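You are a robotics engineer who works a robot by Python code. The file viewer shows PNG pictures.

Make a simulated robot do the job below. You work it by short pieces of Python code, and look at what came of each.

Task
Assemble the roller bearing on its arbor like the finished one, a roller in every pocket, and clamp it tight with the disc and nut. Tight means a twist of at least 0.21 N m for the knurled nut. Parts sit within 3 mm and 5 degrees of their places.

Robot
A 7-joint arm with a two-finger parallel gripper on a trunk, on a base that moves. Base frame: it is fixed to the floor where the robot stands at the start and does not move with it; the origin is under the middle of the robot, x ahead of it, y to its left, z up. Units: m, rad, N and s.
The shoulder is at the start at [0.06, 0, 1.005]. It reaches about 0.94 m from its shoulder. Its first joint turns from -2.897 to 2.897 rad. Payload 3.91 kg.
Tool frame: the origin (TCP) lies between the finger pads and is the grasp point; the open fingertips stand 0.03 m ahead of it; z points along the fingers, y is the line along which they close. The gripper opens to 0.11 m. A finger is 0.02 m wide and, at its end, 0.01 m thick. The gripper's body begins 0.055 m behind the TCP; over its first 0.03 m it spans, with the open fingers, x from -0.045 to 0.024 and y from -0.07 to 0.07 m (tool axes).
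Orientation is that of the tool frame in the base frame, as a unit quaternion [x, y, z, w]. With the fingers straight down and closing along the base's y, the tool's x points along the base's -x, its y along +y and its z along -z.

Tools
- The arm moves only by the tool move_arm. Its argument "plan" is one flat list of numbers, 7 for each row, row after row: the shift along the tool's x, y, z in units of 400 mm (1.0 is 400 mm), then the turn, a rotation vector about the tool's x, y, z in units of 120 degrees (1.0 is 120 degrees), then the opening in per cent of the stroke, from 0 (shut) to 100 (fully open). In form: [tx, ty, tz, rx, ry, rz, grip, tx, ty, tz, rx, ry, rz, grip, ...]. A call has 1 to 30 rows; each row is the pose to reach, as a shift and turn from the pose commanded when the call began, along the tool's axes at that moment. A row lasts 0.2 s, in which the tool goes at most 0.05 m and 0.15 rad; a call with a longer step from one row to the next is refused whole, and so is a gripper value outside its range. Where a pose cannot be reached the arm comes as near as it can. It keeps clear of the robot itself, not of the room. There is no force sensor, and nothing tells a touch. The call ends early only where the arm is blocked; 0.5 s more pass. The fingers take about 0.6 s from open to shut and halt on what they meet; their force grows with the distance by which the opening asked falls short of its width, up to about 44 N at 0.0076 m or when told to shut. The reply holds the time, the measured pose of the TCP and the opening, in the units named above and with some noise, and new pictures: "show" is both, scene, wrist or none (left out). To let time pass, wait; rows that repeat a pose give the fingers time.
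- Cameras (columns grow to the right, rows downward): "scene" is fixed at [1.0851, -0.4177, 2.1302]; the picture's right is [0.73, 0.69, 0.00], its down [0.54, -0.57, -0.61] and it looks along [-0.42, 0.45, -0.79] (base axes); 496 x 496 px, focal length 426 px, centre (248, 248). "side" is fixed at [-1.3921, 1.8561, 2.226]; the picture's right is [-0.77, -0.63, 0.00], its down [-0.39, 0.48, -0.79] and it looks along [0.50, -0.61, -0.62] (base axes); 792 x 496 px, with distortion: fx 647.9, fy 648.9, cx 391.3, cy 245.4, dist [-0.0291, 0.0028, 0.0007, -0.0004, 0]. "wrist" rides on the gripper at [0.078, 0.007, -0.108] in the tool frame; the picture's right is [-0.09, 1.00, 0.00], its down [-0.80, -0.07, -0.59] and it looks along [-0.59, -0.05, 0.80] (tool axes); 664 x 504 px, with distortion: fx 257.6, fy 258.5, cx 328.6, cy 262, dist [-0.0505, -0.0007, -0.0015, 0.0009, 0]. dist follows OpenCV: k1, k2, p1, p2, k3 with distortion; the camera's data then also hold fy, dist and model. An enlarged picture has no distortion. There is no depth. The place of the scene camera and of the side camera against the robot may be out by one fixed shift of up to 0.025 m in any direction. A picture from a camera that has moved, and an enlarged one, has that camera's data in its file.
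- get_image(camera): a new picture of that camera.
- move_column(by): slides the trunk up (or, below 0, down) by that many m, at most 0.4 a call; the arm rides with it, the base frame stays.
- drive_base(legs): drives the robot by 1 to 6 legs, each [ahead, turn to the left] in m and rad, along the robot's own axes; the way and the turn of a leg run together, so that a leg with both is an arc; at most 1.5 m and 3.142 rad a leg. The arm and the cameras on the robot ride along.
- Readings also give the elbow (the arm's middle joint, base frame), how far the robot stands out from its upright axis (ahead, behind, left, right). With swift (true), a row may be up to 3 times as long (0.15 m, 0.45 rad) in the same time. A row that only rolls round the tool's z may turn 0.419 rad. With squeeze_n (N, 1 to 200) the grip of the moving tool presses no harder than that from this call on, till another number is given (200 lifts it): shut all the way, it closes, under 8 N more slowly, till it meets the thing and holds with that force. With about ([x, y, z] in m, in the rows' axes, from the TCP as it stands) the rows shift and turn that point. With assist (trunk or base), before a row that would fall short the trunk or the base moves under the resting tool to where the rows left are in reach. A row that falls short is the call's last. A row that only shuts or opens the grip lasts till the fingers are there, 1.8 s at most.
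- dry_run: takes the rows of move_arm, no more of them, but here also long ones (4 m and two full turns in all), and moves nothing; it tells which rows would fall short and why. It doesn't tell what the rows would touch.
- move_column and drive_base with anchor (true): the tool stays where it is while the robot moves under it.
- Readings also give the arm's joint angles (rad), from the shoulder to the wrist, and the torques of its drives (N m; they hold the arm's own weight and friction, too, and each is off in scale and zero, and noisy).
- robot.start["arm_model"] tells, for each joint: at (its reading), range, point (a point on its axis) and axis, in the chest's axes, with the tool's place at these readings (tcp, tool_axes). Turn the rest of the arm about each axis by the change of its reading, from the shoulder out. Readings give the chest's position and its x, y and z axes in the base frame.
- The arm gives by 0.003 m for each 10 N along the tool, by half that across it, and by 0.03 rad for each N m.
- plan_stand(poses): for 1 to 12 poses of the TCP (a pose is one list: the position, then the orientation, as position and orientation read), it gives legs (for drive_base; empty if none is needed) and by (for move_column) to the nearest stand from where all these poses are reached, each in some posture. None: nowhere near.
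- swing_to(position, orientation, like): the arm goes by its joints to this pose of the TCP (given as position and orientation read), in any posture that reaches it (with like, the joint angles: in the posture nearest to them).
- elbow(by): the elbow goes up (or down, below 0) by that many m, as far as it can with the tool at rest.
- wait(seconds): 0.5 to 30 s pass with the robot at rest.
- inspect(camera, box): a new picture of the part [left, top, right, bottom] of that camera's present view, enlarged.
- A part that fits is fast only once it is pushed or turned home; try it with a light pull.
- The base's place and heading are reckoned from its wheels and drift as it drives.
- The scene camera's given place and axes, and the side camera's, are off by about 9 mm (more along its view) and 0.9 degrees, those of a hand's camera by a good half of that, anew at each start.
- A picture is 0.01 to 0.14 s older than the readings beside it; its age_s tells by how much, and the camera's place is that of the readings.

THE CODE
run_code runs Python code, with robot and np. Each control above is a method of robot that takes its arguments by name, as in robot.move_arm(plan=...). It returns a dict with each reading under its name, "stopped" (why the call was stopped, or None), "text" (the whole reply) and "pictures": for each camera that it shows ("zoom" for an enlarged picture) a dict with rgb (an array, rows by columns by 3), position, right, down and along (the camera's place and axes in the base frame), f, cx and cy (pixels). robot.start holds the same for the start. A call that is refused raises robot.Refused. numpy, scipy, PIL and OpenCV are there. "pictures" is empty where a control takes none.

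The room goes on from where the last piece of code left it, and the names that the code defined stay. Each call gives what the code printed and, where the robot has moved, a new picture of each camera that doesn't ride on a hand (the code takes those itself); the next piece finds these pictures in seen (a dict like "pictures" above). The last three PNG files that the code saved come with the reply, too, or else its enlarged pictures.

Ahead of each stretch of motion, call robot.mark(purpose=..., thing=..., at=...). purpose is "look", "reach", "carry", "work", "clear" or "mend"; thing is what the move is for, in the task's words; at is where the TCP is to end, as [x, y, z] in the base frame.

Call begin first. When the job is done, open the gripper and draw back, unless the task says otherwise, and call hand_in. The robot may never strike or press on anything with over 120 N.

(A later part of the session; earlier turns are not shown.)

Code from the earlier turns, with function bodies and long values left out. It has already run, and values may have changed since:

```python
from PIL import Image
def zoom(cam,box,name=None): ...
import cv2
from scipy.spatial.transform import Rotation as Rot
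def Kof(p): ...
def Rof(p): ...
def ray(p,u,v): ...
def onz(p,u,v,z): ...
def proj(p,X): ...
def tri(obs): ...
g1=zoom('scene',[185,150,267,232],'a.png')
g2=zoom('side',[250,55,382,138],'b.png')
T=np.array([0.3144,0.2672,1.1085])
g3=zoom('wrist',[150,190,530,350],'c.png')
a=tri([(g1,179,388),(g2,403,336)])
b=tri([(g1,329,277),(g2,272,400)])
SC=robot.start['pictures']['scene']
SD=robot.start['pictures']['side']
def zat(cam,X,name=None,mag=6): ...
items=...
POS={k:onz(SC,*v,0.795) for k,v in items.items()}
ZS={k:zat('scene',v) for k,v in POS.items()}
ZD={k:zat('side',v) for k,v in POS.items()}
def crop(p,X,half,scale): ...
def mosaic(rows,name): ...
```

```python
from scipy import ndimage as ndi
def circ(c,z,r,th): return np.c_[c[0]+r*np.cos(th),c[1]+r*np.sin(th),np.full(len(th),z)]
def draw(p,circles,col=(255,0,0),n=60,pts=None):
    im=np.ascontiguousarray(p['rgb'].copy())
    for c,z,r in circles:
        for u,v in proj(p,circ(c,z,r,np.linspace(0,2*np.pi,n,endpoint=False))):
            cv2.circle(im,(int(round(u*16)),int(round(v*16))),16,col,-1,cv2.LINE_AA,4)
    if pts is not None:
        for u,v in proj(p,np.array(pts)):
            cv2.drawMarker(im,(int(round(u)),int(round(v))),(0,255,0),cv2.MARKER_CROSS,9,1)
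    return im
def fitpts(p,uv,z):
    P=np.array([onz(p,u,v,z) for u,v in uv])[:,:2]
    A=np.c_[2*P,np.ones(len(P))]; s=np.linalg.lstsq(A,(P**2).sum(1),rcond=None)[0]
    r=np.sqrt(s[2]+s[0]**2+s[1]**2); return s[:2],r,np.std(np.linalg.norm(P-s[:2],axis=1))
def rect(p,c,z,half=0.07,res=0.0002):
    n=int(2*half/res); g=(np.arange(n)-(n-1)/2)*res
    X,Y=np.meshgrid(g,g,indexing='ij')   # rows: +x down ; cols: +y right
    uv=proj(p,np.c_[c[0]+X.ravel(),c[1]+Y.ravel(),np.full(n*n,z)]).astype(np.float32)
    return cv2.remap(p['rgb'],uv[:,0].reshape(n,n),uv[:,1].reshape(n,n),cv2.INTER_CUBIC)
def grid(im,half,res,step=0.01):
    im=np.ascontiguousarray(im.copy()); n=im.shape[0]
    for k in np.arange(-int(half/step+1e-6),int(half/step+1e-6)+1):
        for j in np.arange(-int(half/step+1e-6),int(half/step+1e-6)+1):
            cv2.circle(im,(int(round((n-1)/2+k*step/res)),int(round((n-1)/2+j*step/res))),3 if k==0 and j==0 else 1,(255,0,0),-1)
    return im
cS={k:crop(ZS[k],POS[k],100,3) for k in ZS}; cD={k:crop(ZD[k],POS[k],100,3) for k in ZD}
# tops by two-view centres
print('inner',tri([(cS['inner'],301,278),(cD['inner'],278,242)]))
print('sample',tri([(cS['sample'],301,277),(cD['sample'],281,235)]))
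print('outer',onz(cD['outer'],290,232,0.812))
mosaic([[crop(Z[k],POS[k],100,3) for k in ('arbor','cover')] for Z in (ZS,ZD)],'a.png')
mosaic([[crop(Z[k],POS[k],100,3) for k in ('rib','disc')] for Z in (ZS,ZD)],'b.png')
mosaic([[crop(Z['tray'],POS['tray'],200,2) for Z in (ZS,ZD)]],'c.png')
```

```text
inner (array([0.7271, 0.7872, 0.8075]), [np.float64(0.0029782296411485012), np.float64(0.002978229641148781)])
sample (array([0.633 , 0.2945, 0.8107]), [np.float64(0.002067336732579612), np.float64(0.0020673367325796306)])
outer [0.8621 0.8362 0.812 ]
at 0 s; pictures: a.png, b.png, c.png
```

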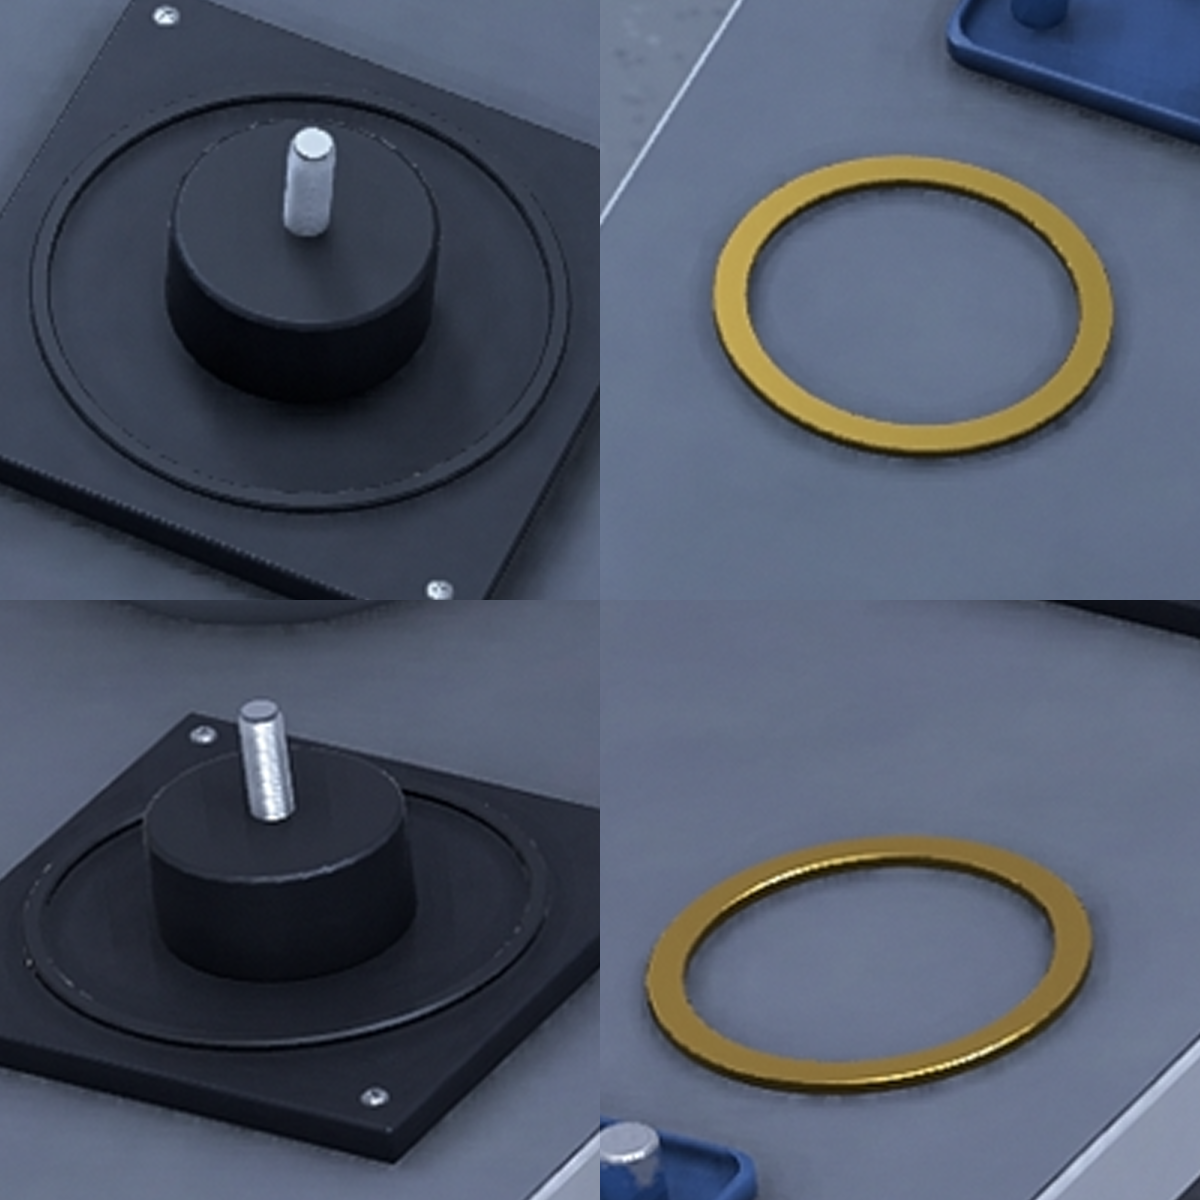

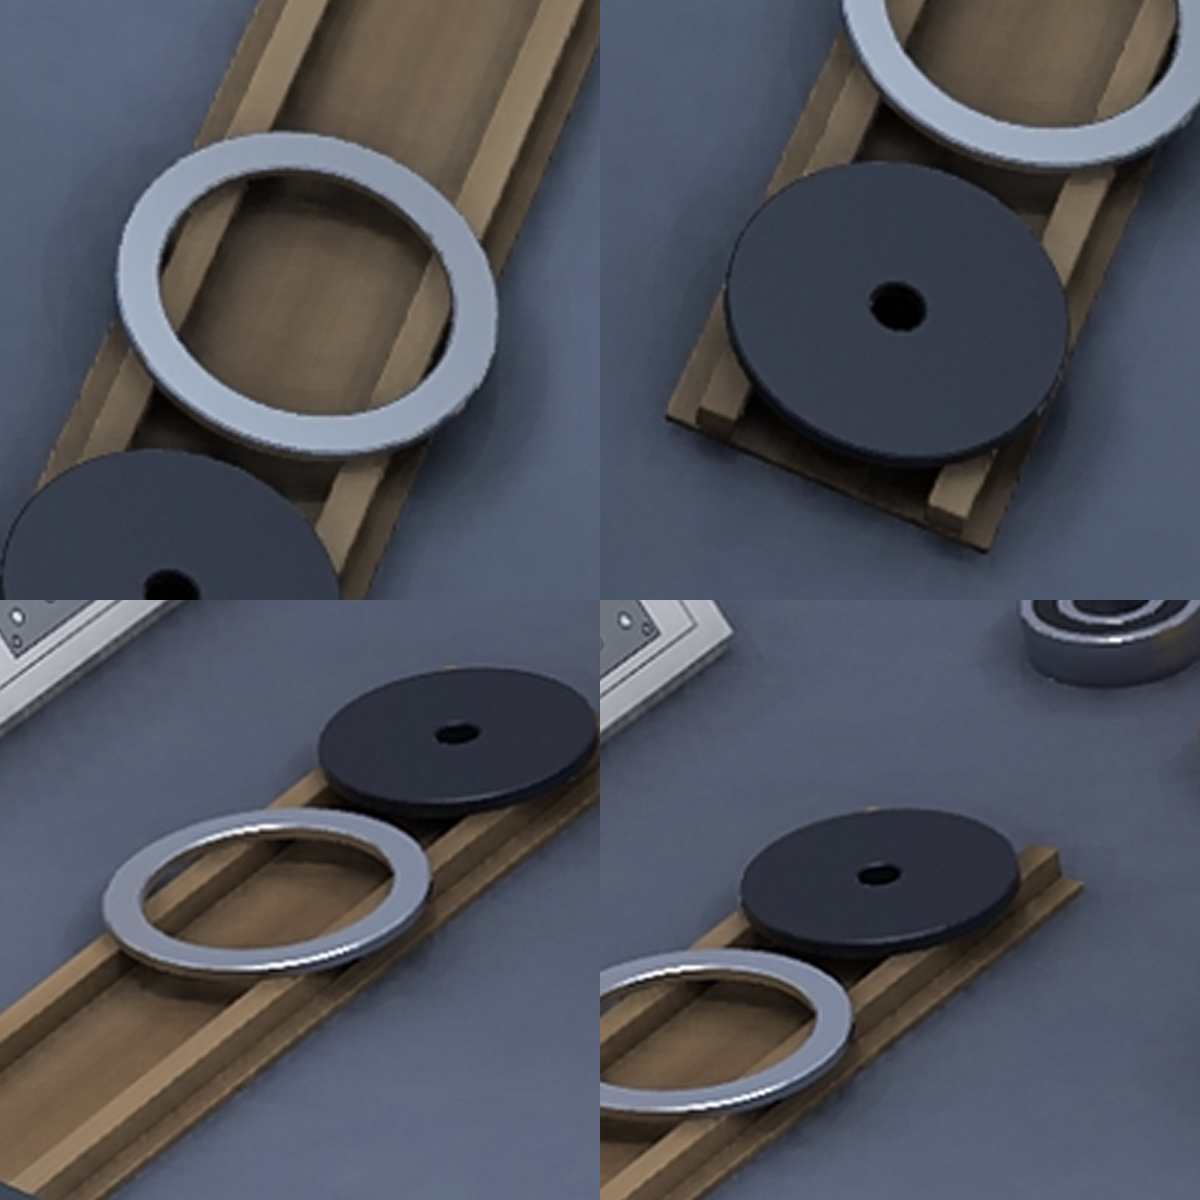

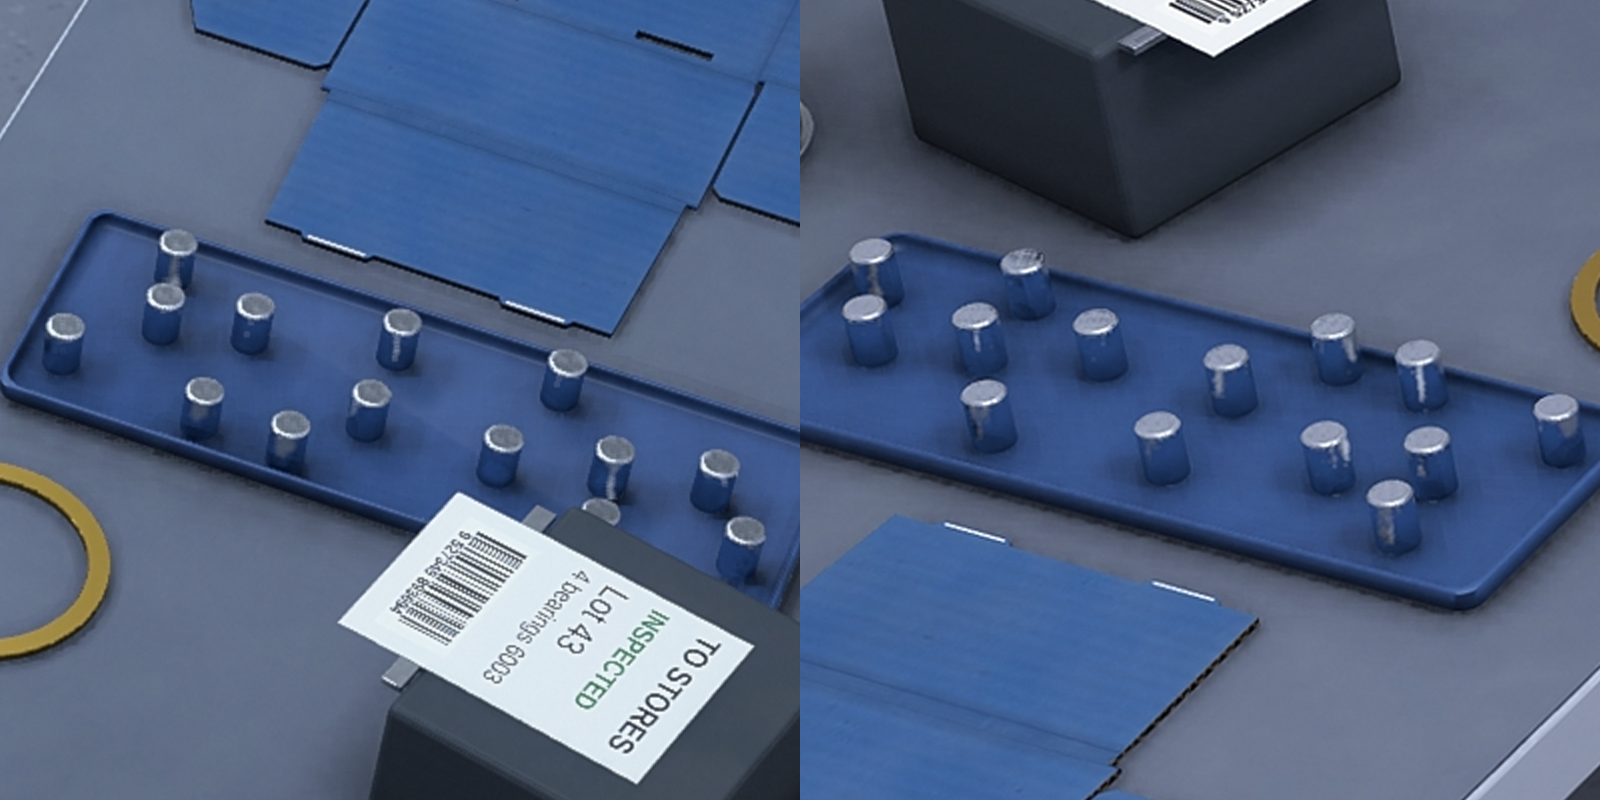

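```python
def dia(p,L,Rr,z):  # horizontal extremes -> diameter approx
    a=onz(p,*L,z); b=onz(p,*Rr,z); return (a+b)/2,np.linalg.norm(a-b)
def F(name,p,uv,z):
    c,r,s=fitpts(p,uv,z); print(name,'c',c,'D %.1f'%(2000*r),'sd %.2f'%(1000*s)); return c,r
def hgt(p,top,bot,ztop):
    a=onz(p,*top,ztop); o,r=ray(p,*bot)
    t=np.dot(a[:2]-o[:2],r[:2])/np.dot(r[:2],r[:2]); return ztop-(o[2]+t*r[2])
F('sample OD',cS['sample'],[(33,270),(290,54),(568,290),(310,512),(100,420),(500,450)],0.8107)
F('sample cover OD',cS['sample'],[(67,270),(300,80),(536,285),(305,478)],0.8107)
F('sample cover ID',cS['sample'],[(106,270),(300,112),(496,285),(305,443)],0.8107)
F('sample rib OD',cS['sample'],[(110,270),(300,115),(491,285),(305,439)],0.8107)
F('sample bore',cS['sample'],[(152,270),(300,150),(450,285),(305,403)],0.8107)
F('inner OD',cS['inner'],[(141,255),(285,158),(461,300),(320,398)],0.8075)
F('inner ID',cS['inner'],[(165,255),(285,176),(437,300),(320,378)],0.8075)
F('inner flange',cS['inner'],[(104,320),(150,405),(300,465),(440,405)],0.787)
F('outer OD',cD['outer'],[(33,280),(360,102),(545,190),(210,362)],0.812)
F('outer ID',cD['outer'],[(55,270),(360,115),(523,190),(210,349)],0.812)
F('cover OD',cS['cover'],[(113,295),(305,154),(513,310),(320,451)],0.787)
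F('cover ID',cS['cover'],[(147,295),(305,181),(479,310),(320,424)],0.787)
F('boss',cS['arbor'],[(174,215),(300,117),(440,230),(305,330)],0.82)
F('seat OD',cS['arbor'],[(30,280),(290,92),(571,305),(310,510)],0.795)
F('seat ID',cS['arbor'],[(48,280),(290,102),(553,305),(310,493)],0.795)
F('rib OD',cS['rib'],[(117,270),(290,131),(498,315),(330,455)],0.799)
F('rib ID',cS['rib'],[(158,270),(290,168),(455,315),(330,416)],0.799)
F('disc OD',cS['disc'],[(126,285),(280,160),(471,325),(310,457)],0.799)
F('disc ID',cS['disc'],[(269,304),(296,281),(327,308),(300,331)],0.799)
F('cage OD',cS['cage'],[(38,310),(345,22),(592,400),(95,500),(555,490)],0.787)
F('cage ID',cS['cage'],[(88,325),(345,70),(548,270),(280,557),(490,490)],0.787)
print('rib',tri([(cS['rib'],307,293),(cD['rib'],267,288)]))
print('disc',tri([(cS['disc'],298,306),(cD['disc'],278,274)]))
print('cover',tri([(cS['cover'],313,302),(cD['cover'],269,361)]))
print('boss top',tri([(cS['arbor'],306,221),(cD['arbor'],273,211)]))
print('stud top',tri([(cS['arbor'],314,143),(cD['arbor'],260,110)]))
print('seat',tri([(cS['arbor'],301,296),(cD['arbor'],288,312)]))
print('h inner',hgt(cD['inner'],(300,325),(312,422),0.8075),'h outer',hgt(cD['outer'],(270,360),(290,460),0.812),'h sample',hgt(cD['sample'],(275,352),(288,445),0.8107),'boss',hgt(cD['arbor'],(272,282),(284,380),0.82),'plate',hgt(cD['arbor'],(390,533),(393,563),0.793))
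print('prong',hgt(cD['cage'],(288,330),(291,398),0.805), 'cage',hgt(cD['cage'],(288,330),(292,412),0.805))
tS=crop(ZS['tray'],POS['tray'],200,2); tD=crop(ZD['tray'],POS['tray'],200,2)
rs=[(65,327),(177,243),(165,296),(255,306),(204,391),(290,424),(371,393),(402,322),(503,439),(567,363),(614,449),(601,512),(718,463),(745,530)]
rd=[(1556,407),(1391,492),(1427,440),(1324,435),(1417,353),(1333,327),(1226,358),(1158,425),(1096,323),(984,393),(975,317),(1023,263),(864,308),(871,252)]
RP=np.array([tri([(tS,*a),(tD,b[0]-800,b[1])])[0] for a,b in zip(rs,rd)]); print(RP)
print('roller D',dia(tD,(335,427),(381,423),0.803),hgt(tD,(360,440),(367,484),0.803))
nS=crop(ZS['nutA'],POS['nutA'],40,5); nD=crop(ZD['nutA'],POS['nutA'],40,5)
print(tri([(nS,213,180),(nD,128,166)])); F('nut',nS,[(98,165),(195,101),(328,200),(235,263)],0.797);F('nut ID',nS,[(175,175),(208,152),(253,186),(220,208)],0.797); print(hgt(nD,(120,240),(130,313),0.797))
```

```text
sample OD c [0.632  0.2926] D 108.5 sd 0.33
sample cover OD c [0.6315 0.2931] D 94.8 sd 0.01
sample cover ID c [0.6314 0.2931] D 78.8 sd 0.00
sample rib OD c [0.6312 0.2931] D 77.1 sd 0.04
sample bore c [0.6314 0.2931] D 60.2 sd 0.01
inner OD c [0.7253 0.7845] D 71.2 sd 0.10
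inner ID c [0.7252 0.7846] D 60.2 sd 0.09
inner flange c [0.7248 0.7848] D 78.1 sd 0.14
outer OD c [0.8629 0.8357] D 110.4 sd 0.28
outer ID c [0.8627 0.8358] D 100.2 sd 0.63
cover OD c [0.3984 0.6208] D 94.7 sd 0.12
cover ID c [0.3986 0.6206] D 78.0 sd 0.18
boss c [0.4805 0.4267] D 58.4 sd 0.29
seat OD c [0.4813 0.426 ] D 117.5 sd 0.73
seat ID c [0.4808 0.4266] D 109.8 sd 0.61
rib OD c [0.7644 0.4293] D 77.5 sd 0.17
rib ID c [0.7643 0.4291] D 59.9 sd 0.16
disc OD c [0.7865 0.3526] D 67.7 sd 0.14
disc ID c [0.7864 0.3527] D 11.4 sd 0.02
cage OD c [ 0.7572 -0.2176] D 95.7 sd 0.50
cage ID c [ 0.757  -0.2181] D 78.8 sd 0.76
rib (array([0.7663, 0.4321, 0.7981]), [np.float64(0.003101195020933411), np.float64(0.003101195020933488)])
disc (array([0.7885, 0.355 , 0.7998]), [np.float64(0.003254008843655233), np.float64(0.003254008843655285)])
cover (array([0.3985, 0.623 , 0.785 ]), [np.float64(0.001157467869793999), np.float64(0.0011574678697939302)])
boss top (array([0.4811, 0.4278, 0.8204]), [np.float64(0.001432179819243913), np.float64(0.0014321798192438646)])
stud top (array([0.4809, 0.4277, 0.8474]), [np.float64(0.0012486637703694517), np.float64(0.0012486637703696122)])
seat (array([0.4812, 0.4282, 0.7933]), [np.float64(0.0010444787799693605), np.float64(0.001044478779969491)])
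h inner 0.025133753045666896 h outer 0.02623589681058336 h sample 0.025771308125668302 boss 0.02626060969798949 plate 0.008013658867585538
prong 0.020301899726811734 cage 0.02450744849796649
[[0.3606 0.717  0.8054]
 [0.3637 0.7793 0.8057]
 [0.3774 0.7545 0.8057]
 [0.4046 0.7732 0.8056]
 [0.4176 0.7262 0.8058]
 [0.4501 0.7342 0.8058]
 [0.4621 0.7667 0.8059]
 [0.4488 0.8033 0.8059]
 [0.5102 0.7809 0.8058]
 [0.505  0.8276 0.8062]
 [0.5421 0.8039 0.8063]
 [0.5563 0.7753 0.8061]
 [0.5733 0.8236 0.8066]
 [0.5985 0.8031 0.8066]]
roller D (array([0.4543, 0.8019, 0.803 ]), np.float64(0.014200040116569819)) 0.016920728641060756
(array([0.7146, 1.0065, 0.7999]), [np.float64(0.003256154054341004), np.float64(0.0032561540543408684)])
nut c [0.7125 1.0055] D 32.4 sd 0.02
nut ID c [0.7125 1.0059] D 11.1 sd 0.06
0.010944812775464663
at 0 s; pictures: none, as the robot has not moved
```

```python
ws=zoom('wrist',[297,252,408,336])
cs=onz(ws,311,250,0.83); print(cs)
a=grid(rect(ws,cs,0.83,0.06,0.00015),0.06,0.00015)
b=grid(rect(ZS['sample'],[0.6314,0.2931],0.8107,0.06,0.00015),0.06,0.00015)
mosaic([[a,b]],'a.png')
mosaic([[crop(ZS['cage'],np.array([0.757,-0.218,0.795]),115,5)]],'b.png')
mosaic([[crop(ZD['cage'],np.array([0.757,-0.218,0.795])+[0.005,0,0],70,8)]],'c.png')
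```

```text
[0.6074 0.2827 0.83  ]
at 0 s; pictures: a.png, b.png, c.png
```

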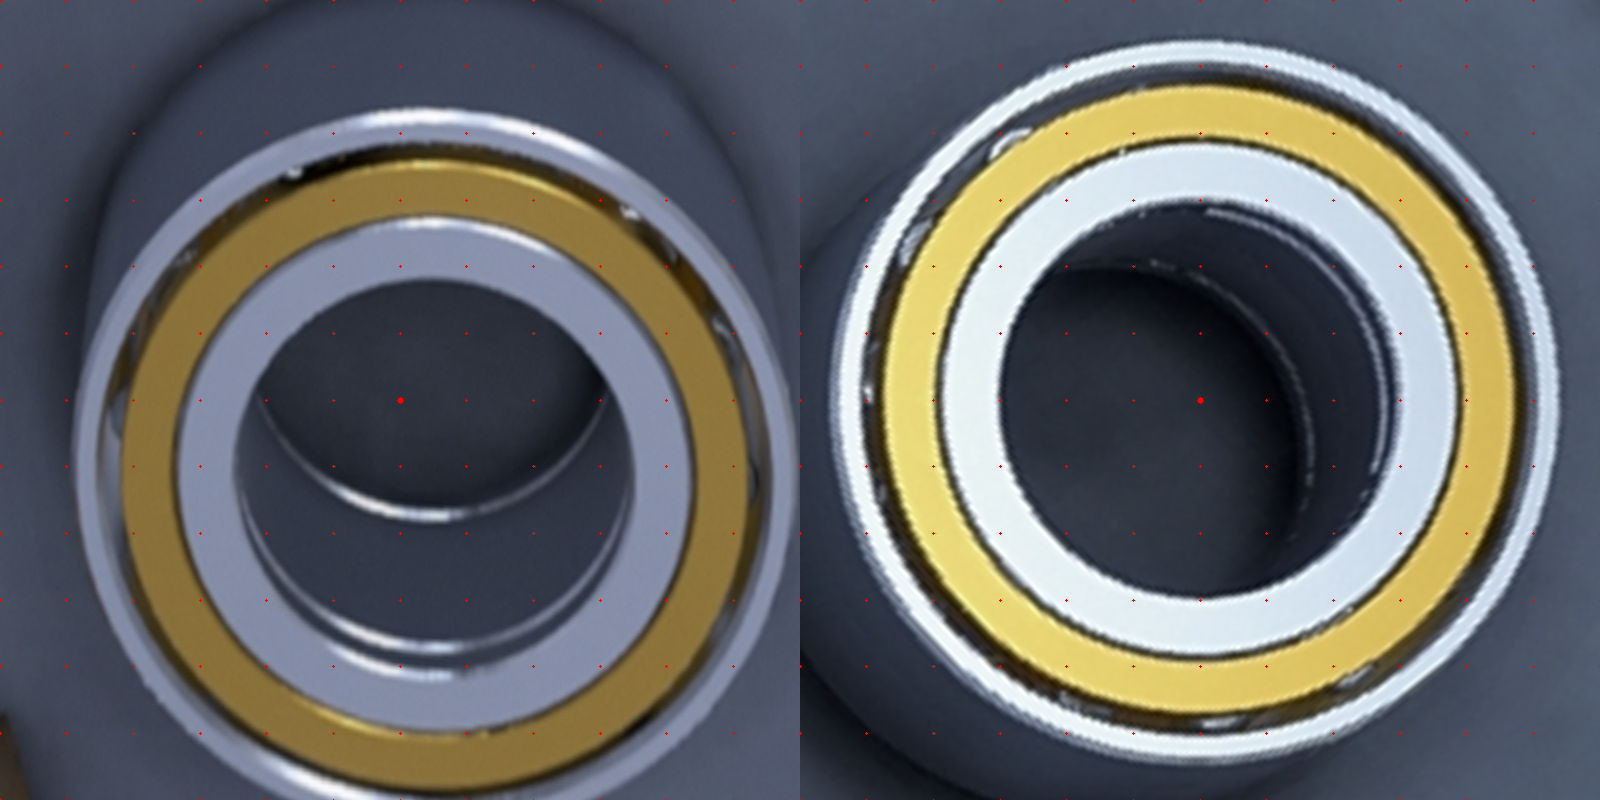

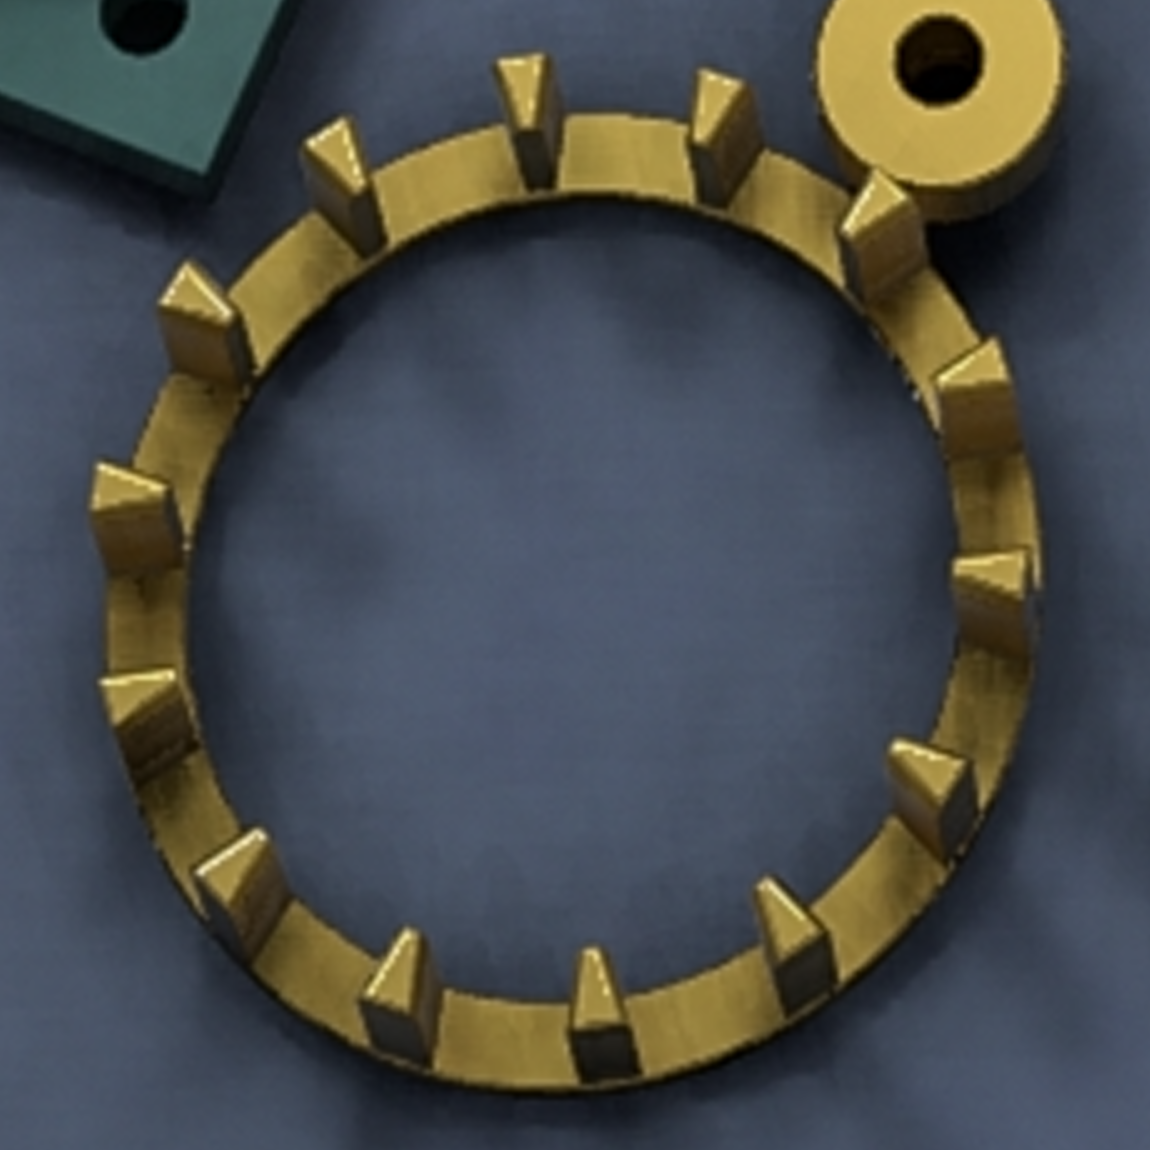

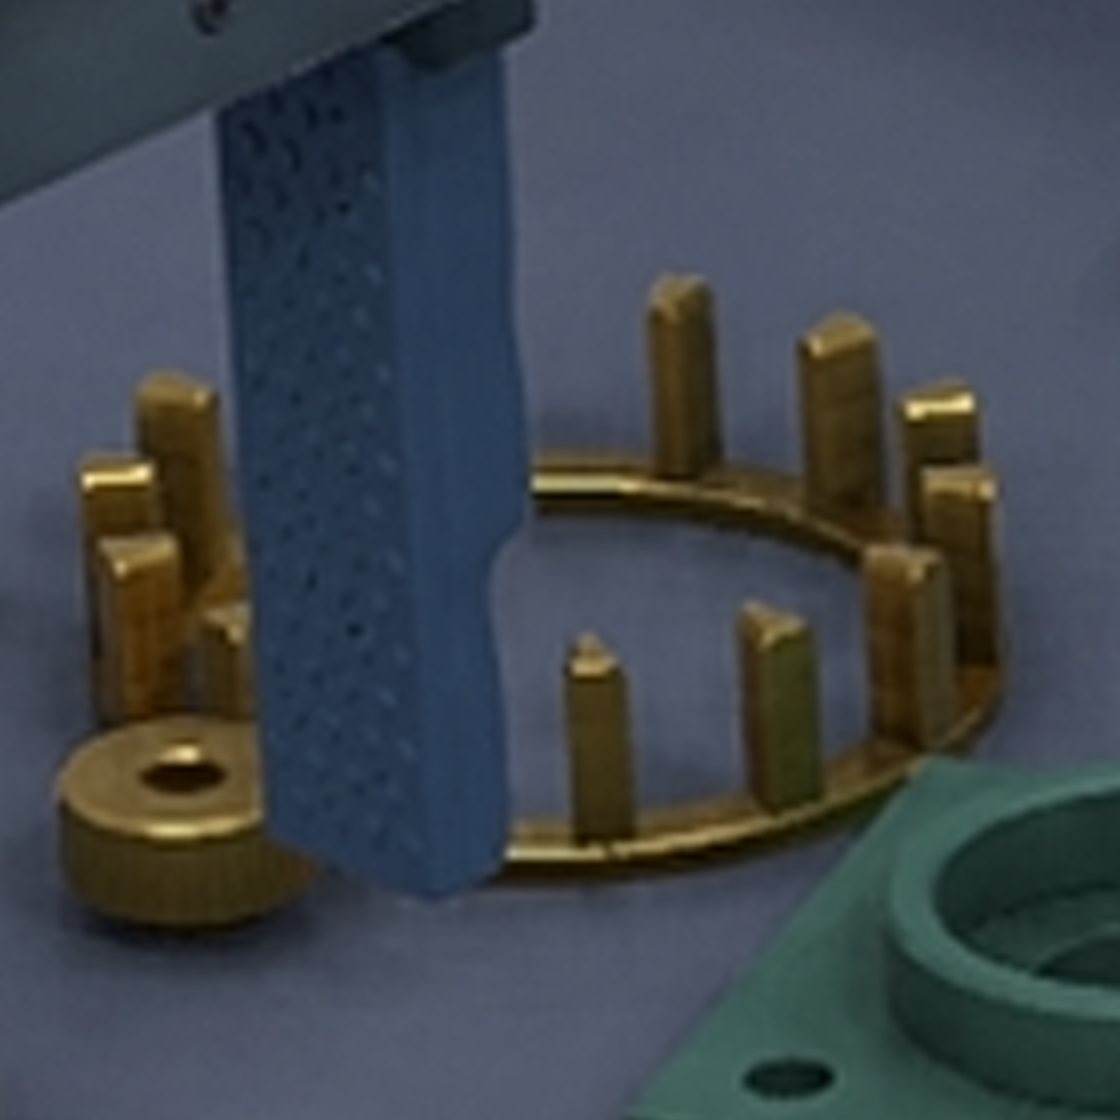

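```python
OFF=np.array([0.017,0.007,-0.018])
n_=np.array([0.959,0.283]); t_=np.array([-0.283,0.959])
def ab(X): X=np.array(X); return np.array([X[:2]@n_,X[:2]@t_])
for nm,uv in [('leg mid',(295,310)),('leg end',(163,482)),('leg back',(37,425))]:
    X=onz(SD,*uv,-0.018)-OFF; print(nm,X,ab(X))
for uv in [(340,114),(215,315),(100,495)]:
    X=onz(SC,*uv,0.785)-OFF; print('edge',X,ab(X))
for k,v in POS.items(): print(k,v-OFF,ab(v-OFF))
zb=zoom('side',[190,130,530,380],'a.png')
zc=zoom('scene',[50,160,280,390],'b.png')
print(robot.plan_stand(poses=[[0.74,-0.225,0.84,0,1,0,0],[0.466,0.421,0.85,0,1,0,0]])['text'])
print(robot.plan_stand(poses=[[0.466,0.421,0.85,0,1,0,0],[0.71,0.778,0.84,0,1,0,0],[0.80,0.81,0.85,0,1,0,0],[0.697,0.998,0.835,0,1,0,0],[0.77,0.347,0.84,0,1,0,0],[0.382,0.614,0.835,0,1,0,0]])['text'])
```

```text
leg mid [0.4535 0.3354 0.    ] [0.5298 0.1933]
leg end [0.1561 1.3273 0.    ] [0.5253 1.2287]
leg back [0.7875 1.5086 0.    ] [1.1822 1.2238]
edge [0.0906 1.3247 0.803 ] [0.4617 1.2448]
edge [0.4735 0.0353 0.803 ] [ 0.4641 -0.1001]
edge [ 0.6459 -0.5718  0.803 ] [ 0.4576 -0.7311]
arbor [0.4648 0.4182 0.813 ] [0.5641 0.2695]
sample [0.6126 0.2898 0.813 ] [0.6695 0.1045]
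rib [0.7466 0.4219 0.813 ] [0.8354 0.1933]
disc [0.7679 0.3494 0.813 ] [0.8353 0.1177]
cover [0.3832 0.6055 0.813 ] [0.5389 0.4723]
inner [0.7085 0.7826 0.813 ] [0.9009 0.55  ]
outer [0.845  0.8318 0.813 ] [1.0457 0.5585]
nutA [0.6954 0.9959 0.813 ] [0.9488 0.7583]
cage [ 0.7377 -0.2274  0.813 ] [ 0.6431 -0.4268]
nutB [ 0.7305 -0.165   0.813 ] [ 0.6539 -0.365 ]
nutC [ 0.7118 -0.0971  0.813 ] [ 0.6551 -0.2945]
tray [0.4488 0.772  0.813 ] [0.6488 0.6133]
box [0.5857 0.6892 0.813 ] [0.7567 0.4951]
legs: [[0.15, 0.0]]
by: 0.0
legs: [[0.0, 1.19], [0.8078, 0.0], [0.0, -0.667]]
by: -0.2
at 0 s; pictures: scene, side, a.png, b.png
```

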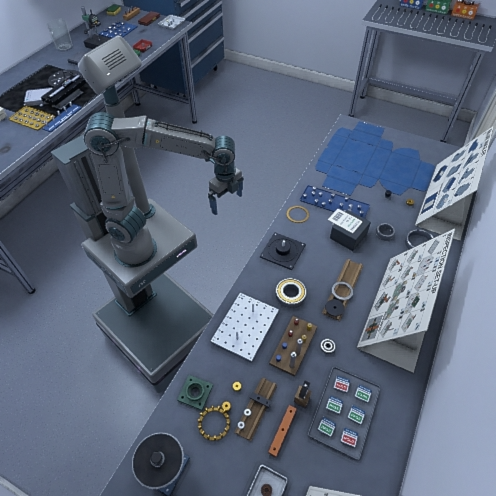

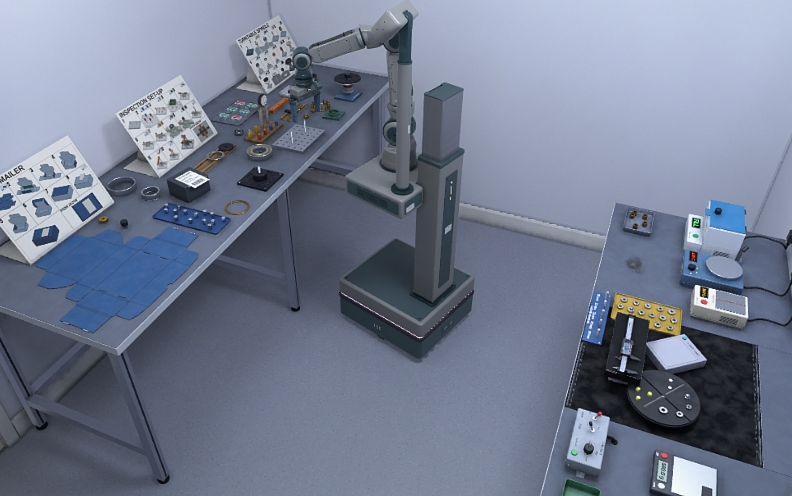

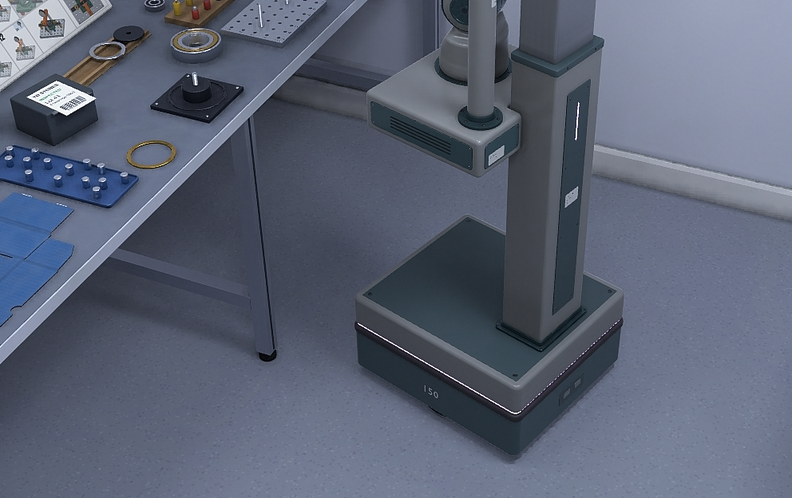

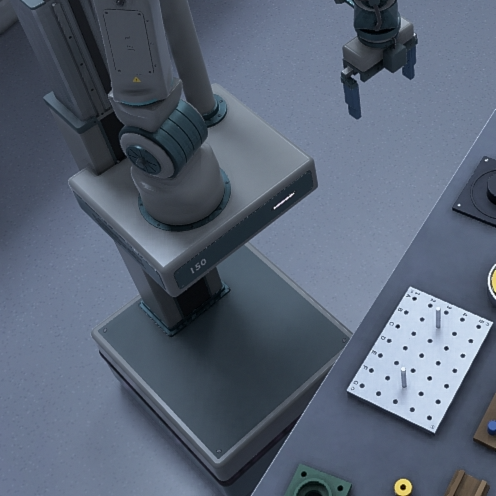

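```python
def T2(nm,a,b):
    X,e=tri([a,b]); X=X-OFF; print(nm,X,ab(X),'%.3f'%e[0]); return X
T2('shelf front-left top',(zc,316,160),(zb,367,92))
for nm,uv in [('shelf FR',(172,270)),('shelf BR',(70,180)),('shelf FL',(316,160))]: print(nm,onz(zc,*uv,0.844-0.018)-OFF)
for nm,uv in [('BL',(478,147)),('FL',(367,92))]: print(nm,onz(zb,*uv,0.844-0.018)-OFF)
print(hgt(zb,(367,92),(369,125),0.826))
for nm,uv in [('base BL',(515,455)),('base FL',(358,362)),('base BR',(620,357))]: print(nm,onz(zb,*uv,0.0)-OFF)
# cards
T2('insp top-left',(SC,454,229),(SD,116,113))
T2('insp top-right',(SC,427,331),(SD,180,74))
T2('insp bot-left',(SC,391,258),(SD,163,177))
T2('insp bot-right',(SC,357,347),(SD,217,133))
for nm,uv in [('mailer bot-right',(416,223)),('mailer back',(458,236))]: X=onz(SC,*uv,0.785)-OFF; print(nm,X,ab(X))
X=onz(SD,68,135,0.785+0.235)-OFF; print('mailer top-right',X,ab(X))
mosaic([[crop(ZS['box'],POS['box']+[0,0,0.02],160,2),crop(ZD['box'],POS['box']+[0,0,0.02],160,2)]],'a.png')
ze=zoom('scene',[396,115,496,265],'b.png'); zf=zoom('side',[0,100,220,270],'c.png')
```

```text
shelf front-left top [0.1709 0.2232 0.8393] [0.227  0.1657] 0.004
shelf FR [ 0.1781 -0.1061  0.844 ]
shelf BR [-0.1134 -0.1146  0.844 ]
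shelf FL [0.1767 0.2233 0.844 ]
BL [-0.1366  0.2373  0.844 ]
FL [0.1636 0.2256 0.844 ]
0.08057006493149921
base BL [-0.2333  0.21    0.018 ]
base FL [0.2541 0.2132 0.018 ]
base BR [-0.2387 -0.2139  0.018 ]
insp top-left [0.9401 0.7185 1.0701] [1.1049 0.423 ] 0.005
insp top-right [1.0612 0.3197 1.0695] [1.1082 0.0063] 0.006
insp bot-left [0.7938 0.6749 0.8096] [0.9523 0.4226] 0.005
insp bot-right [0.9156 0.2817 0.808 ] [0.9578 0.0111] 0.005
mailer bot-right [0.7737 0.9157 0.803 ] [1.0011 0.6592]
mailer back [0.9347 0.9704 0.803 ] [1.171  0.6661]
mailer top-right [0.9918 0.9127 1.038 ] [1.2095 0.5946]
at 0 s; pictures: a.png, b.png, c.png
```

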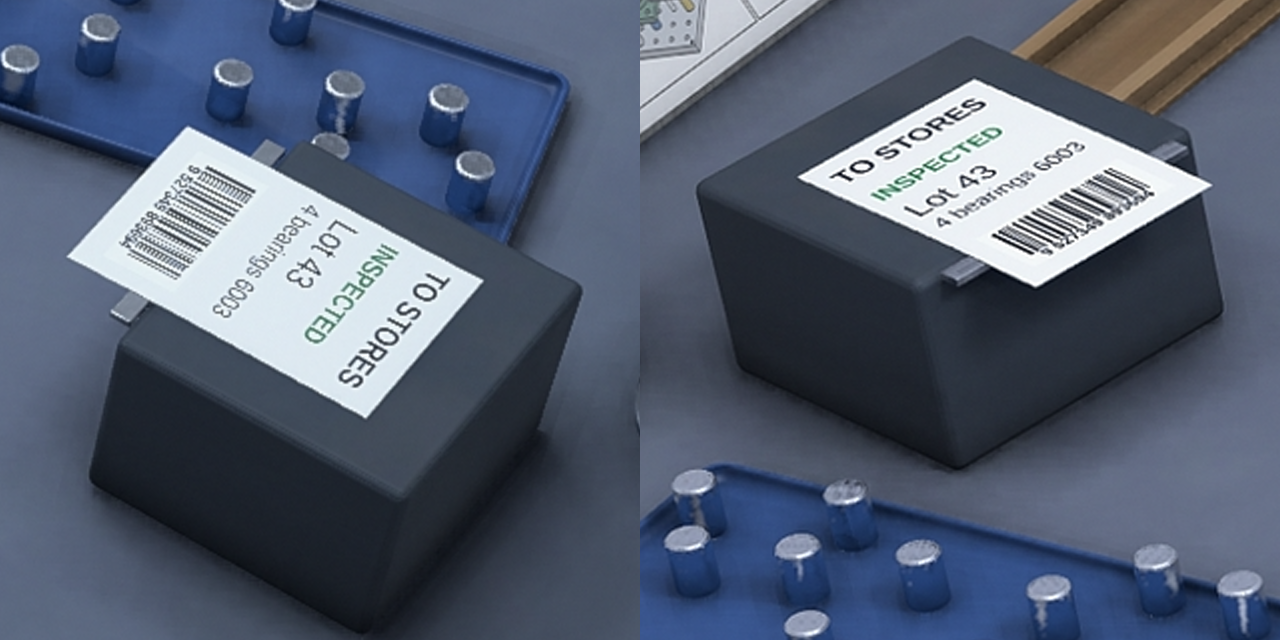

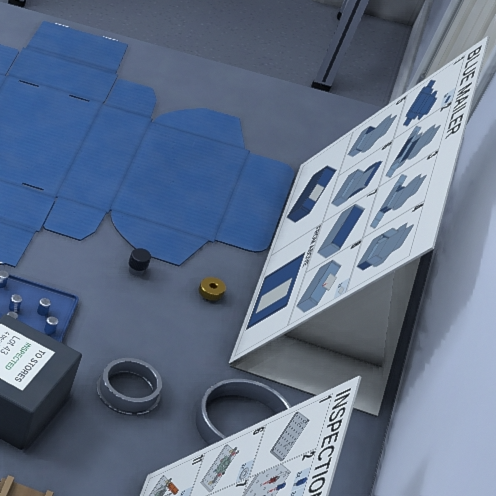

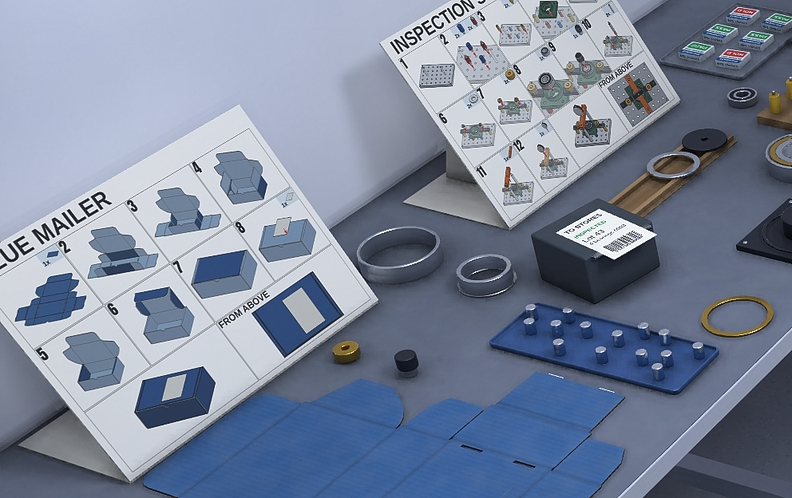

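```python
D0=np.diag([-1.,1,-1])
def Rz(a): return Rot.from_rotvec([0,0,a]).as_matrix()
def Rtool(psi): return Rz(psi)@D0
def q_of(R): return Rot.from_matrix(R).as_quat()
def xy(a,b): return a*n_+b*t_
HT=np.arctan2(n_[1],n_[0])
def test(stand,head,lst,dz=0):
    for nm,X,psi in lst:
        X=np.array(X,float); L=Rz(-head)@(X-[stand[0],stand[1],dz])
        r=robot.plan_stand(poses=[list(map(float,np.r_[L,q_of(Rtool(psi-head))]))])
        print(nm,'d=%.3f'%np.hypot(L[0]-0.06,L[1]),r['text'].replace('\n',' '))
for f in (0.06,0.08,0.1,0.12):
    test([f,0],0,[('cage',[0.74,-0.225,0.84],-0.6)])
L=[('arbor',[0.466,0.421,0.85],HT-0.7),('inner',[0.71,0.779,0.85],HT),('outer',[*xy(0.995,0.558),0.845],HT+1.57),('outer-',[*xy(0.995,0.558),0.845],HT-1.57),('nut',[0.697,0.998,0.835],HT+0.4),('disc',[0.77,0.347,0.84],HT),('cover',[0.382,0.614,0.835],HT),('cover up',[0.382,0.614,0.92],HT),('roll',[0.344,0.71,0.845],HT),('roll up',[0.344,0.71,0.92],HT)]
for s in [(0.245,0.50),(0.26,0.52)]:
    print(s); test(xy(*s),HT,L)
zc2=zoom('scene',[165,375,265,475])
Image.fromarray(grid(rect(zc2,[0.757,-0.218],0.788,0.12,0.0003),0.12,0.0003)).save('a.png')
```

```text
cage d=0.660 legs: [[0.0, -0.785], [0.1061, 0.0], [0.0, 0.785]] by: 0.0
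cage d=0.641 legs: [[0.075, 0.0]] by: 0.0
cage d=0.622 legs: [[0.075, 0.0]] by: 0.0
cage d=0.604 legs: [[0.075, 0.0]] by: 0.0
(0.245, 0.5)
arbor d=0.347 legs: [] by: 0.0
inner d=0.598 legs: [[0.075, 0.0]] by: 0.0
outer d=0.692 legs: [[0.15, 0.0]] by: 0.0
outer- d=0.692 legs: [[0.15, 0.0]] by: 0.0
nut d=0.696 legs: [[0.15, 0.0]] by: 0.0
disc d=0.657 legs: [[0.0, -0.785], [0.1061, 0.0], [0.0, 0.785]] by: 0.0
cover d=0.236 legs: [[-0.075, 0.0]] by: 0.0
cover up d=0.236 legs: [] by: -0.1
roll d=0.241 legs: [] by: -0.1
roll up d=0.241 legs: [] by: -0.1
(0.26, 0.52)
arbor d=0.349 legs: [] by: 0.0
inner d=0.582 legs: [] by: 0.0
outer d=0.676 legs: [[0.15, 0.0]] by: 0.0
outer- d=0.676 legs: [[0.15, 0.0]] by: 0.0
nut d=0.675 legs: [[0.0, 0.785], [0.1061, 0.0], [0.0, -0.785]] by: 0.0
disc d=0.657 legs: [[0.0, -0.785], [0.1061, 0.0], [0.0, 0.785]] by: 0.0
cover d=0.224 legs: [[-0.075, 0.0]] by: 0.0
cover up d=0.224 legs: [] by: -0.1
roll d=0.220 legs: [[-0.075, 0.0]] by: 0.0
roll up d=0.220 legs: [] by: -0.1
at 0 s; pictures: scene, side, a.png
```

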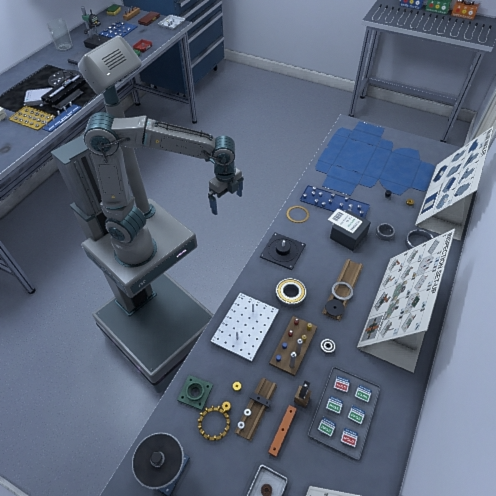

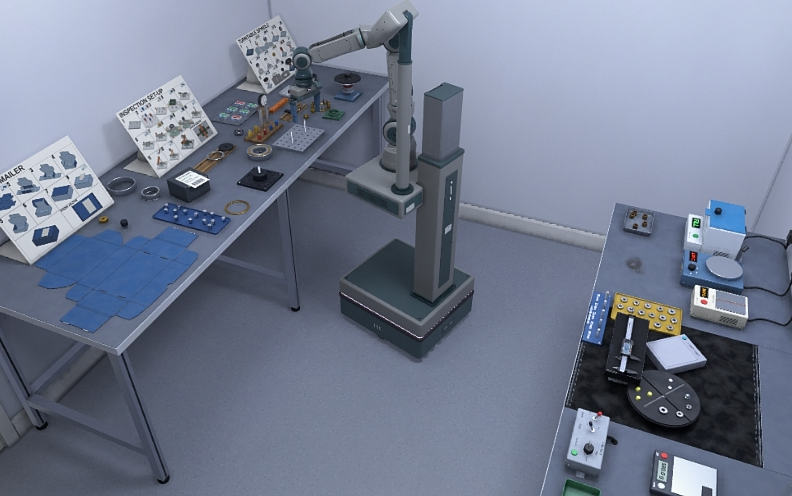

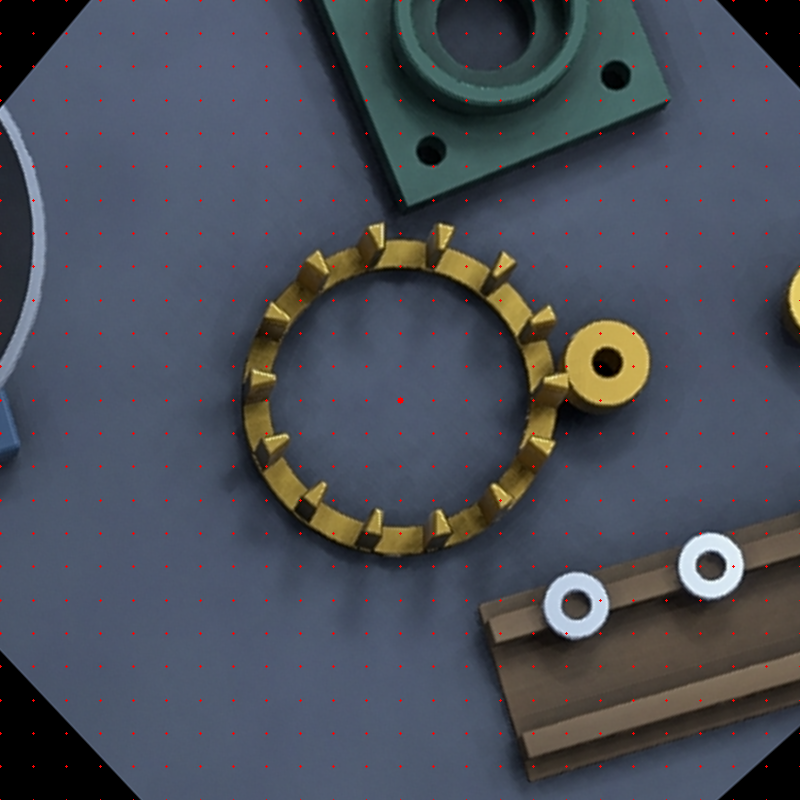

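```python
P0=np.array([0.3145,0.2667,1.1079]); R0=Rtool(0)
def row(Pc,Rc,P,R,g):
    return list(Rc.T@(np.array(P)-Pc)/0.4)+list(Rot.from_matrix(Rc.T@R).as_rotvec()/np.radians(120))+[g]
def dry(stand,head,lst,dz=0):
    for nm,X,psi in lst:
        X=np.array(X,float); L=Rz(-head)@(X-[stand[0],stand[1],dz])
        mid=np.array([0.42,0.5*(L[1]+0.27),1.0])
        pl=row(P0,R0,mid,Rtool((psi-head)/2),100)+row(P0,R0,L,Rtool(psi-head),100)
        r=robot.dry_run(plan=[float(x) for x in pl])
        print(nm,'d=%.3f'%np.hypot(L[0]-0.06,L[1]),r['text'].replace('\n',' ')[:330])
for f in (0,0.04,0.08):
    dry([f,0],0,[('cage',[0.74,-0.225,0.84],-0.45)])
dry(xy(0.245,0.5),HT,L)
```

```text
cage d=0.716 every row is in reach
cage d=0.678 every row is in reach
cage d=0.641 every row is in reach
arbor d=0.347 every row is in reach
inner d=0.598 every row is in reach
outer d=0.692 every row is in reach
outer- d=0.692 every row is in reach
nut d=0.696 every row is in reach
disc d=0.657 every row is in reach
cover d=0.236 would fall short: row 2 (row 2: joint 4 at its end (1 is at the shoulder); short by 0.07 m and 0.0 rad; the last pose is in reach with the trunk moved by -0.15 m; with assist the robot looks for a place from which the rows are in reach)
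cover up d=0.236 would fall short: row 2 (row 2: joint 4 at its end (1 is at the shoulder); short by 0.027 m and 0.0 rad; the last pose is in reach with the trunk moved by -0.05 m; with assist the robot looks for a place from which the rows are in reach)
roll d=0.241 would fall short: row 2 (row 2: joint 4 at its end (1 is at the shoulder); short by 0.045 m and 0.0 rad; the last pose is in reach with the trunk moved by -0.15 m; with assist the robot looks for a place from which the rows are in reach)
roll up d=0.241 would fall short: row 2 (row 2: joint 4 at its end (1 is at the shoulder); short by 0.013 m and 0.0 rad; the last pose is in reach with the trunk moved by -0.05 m; with assist the robot looks for a place from which the rows are in reach)
at 0 s; pictures: scene, side
```

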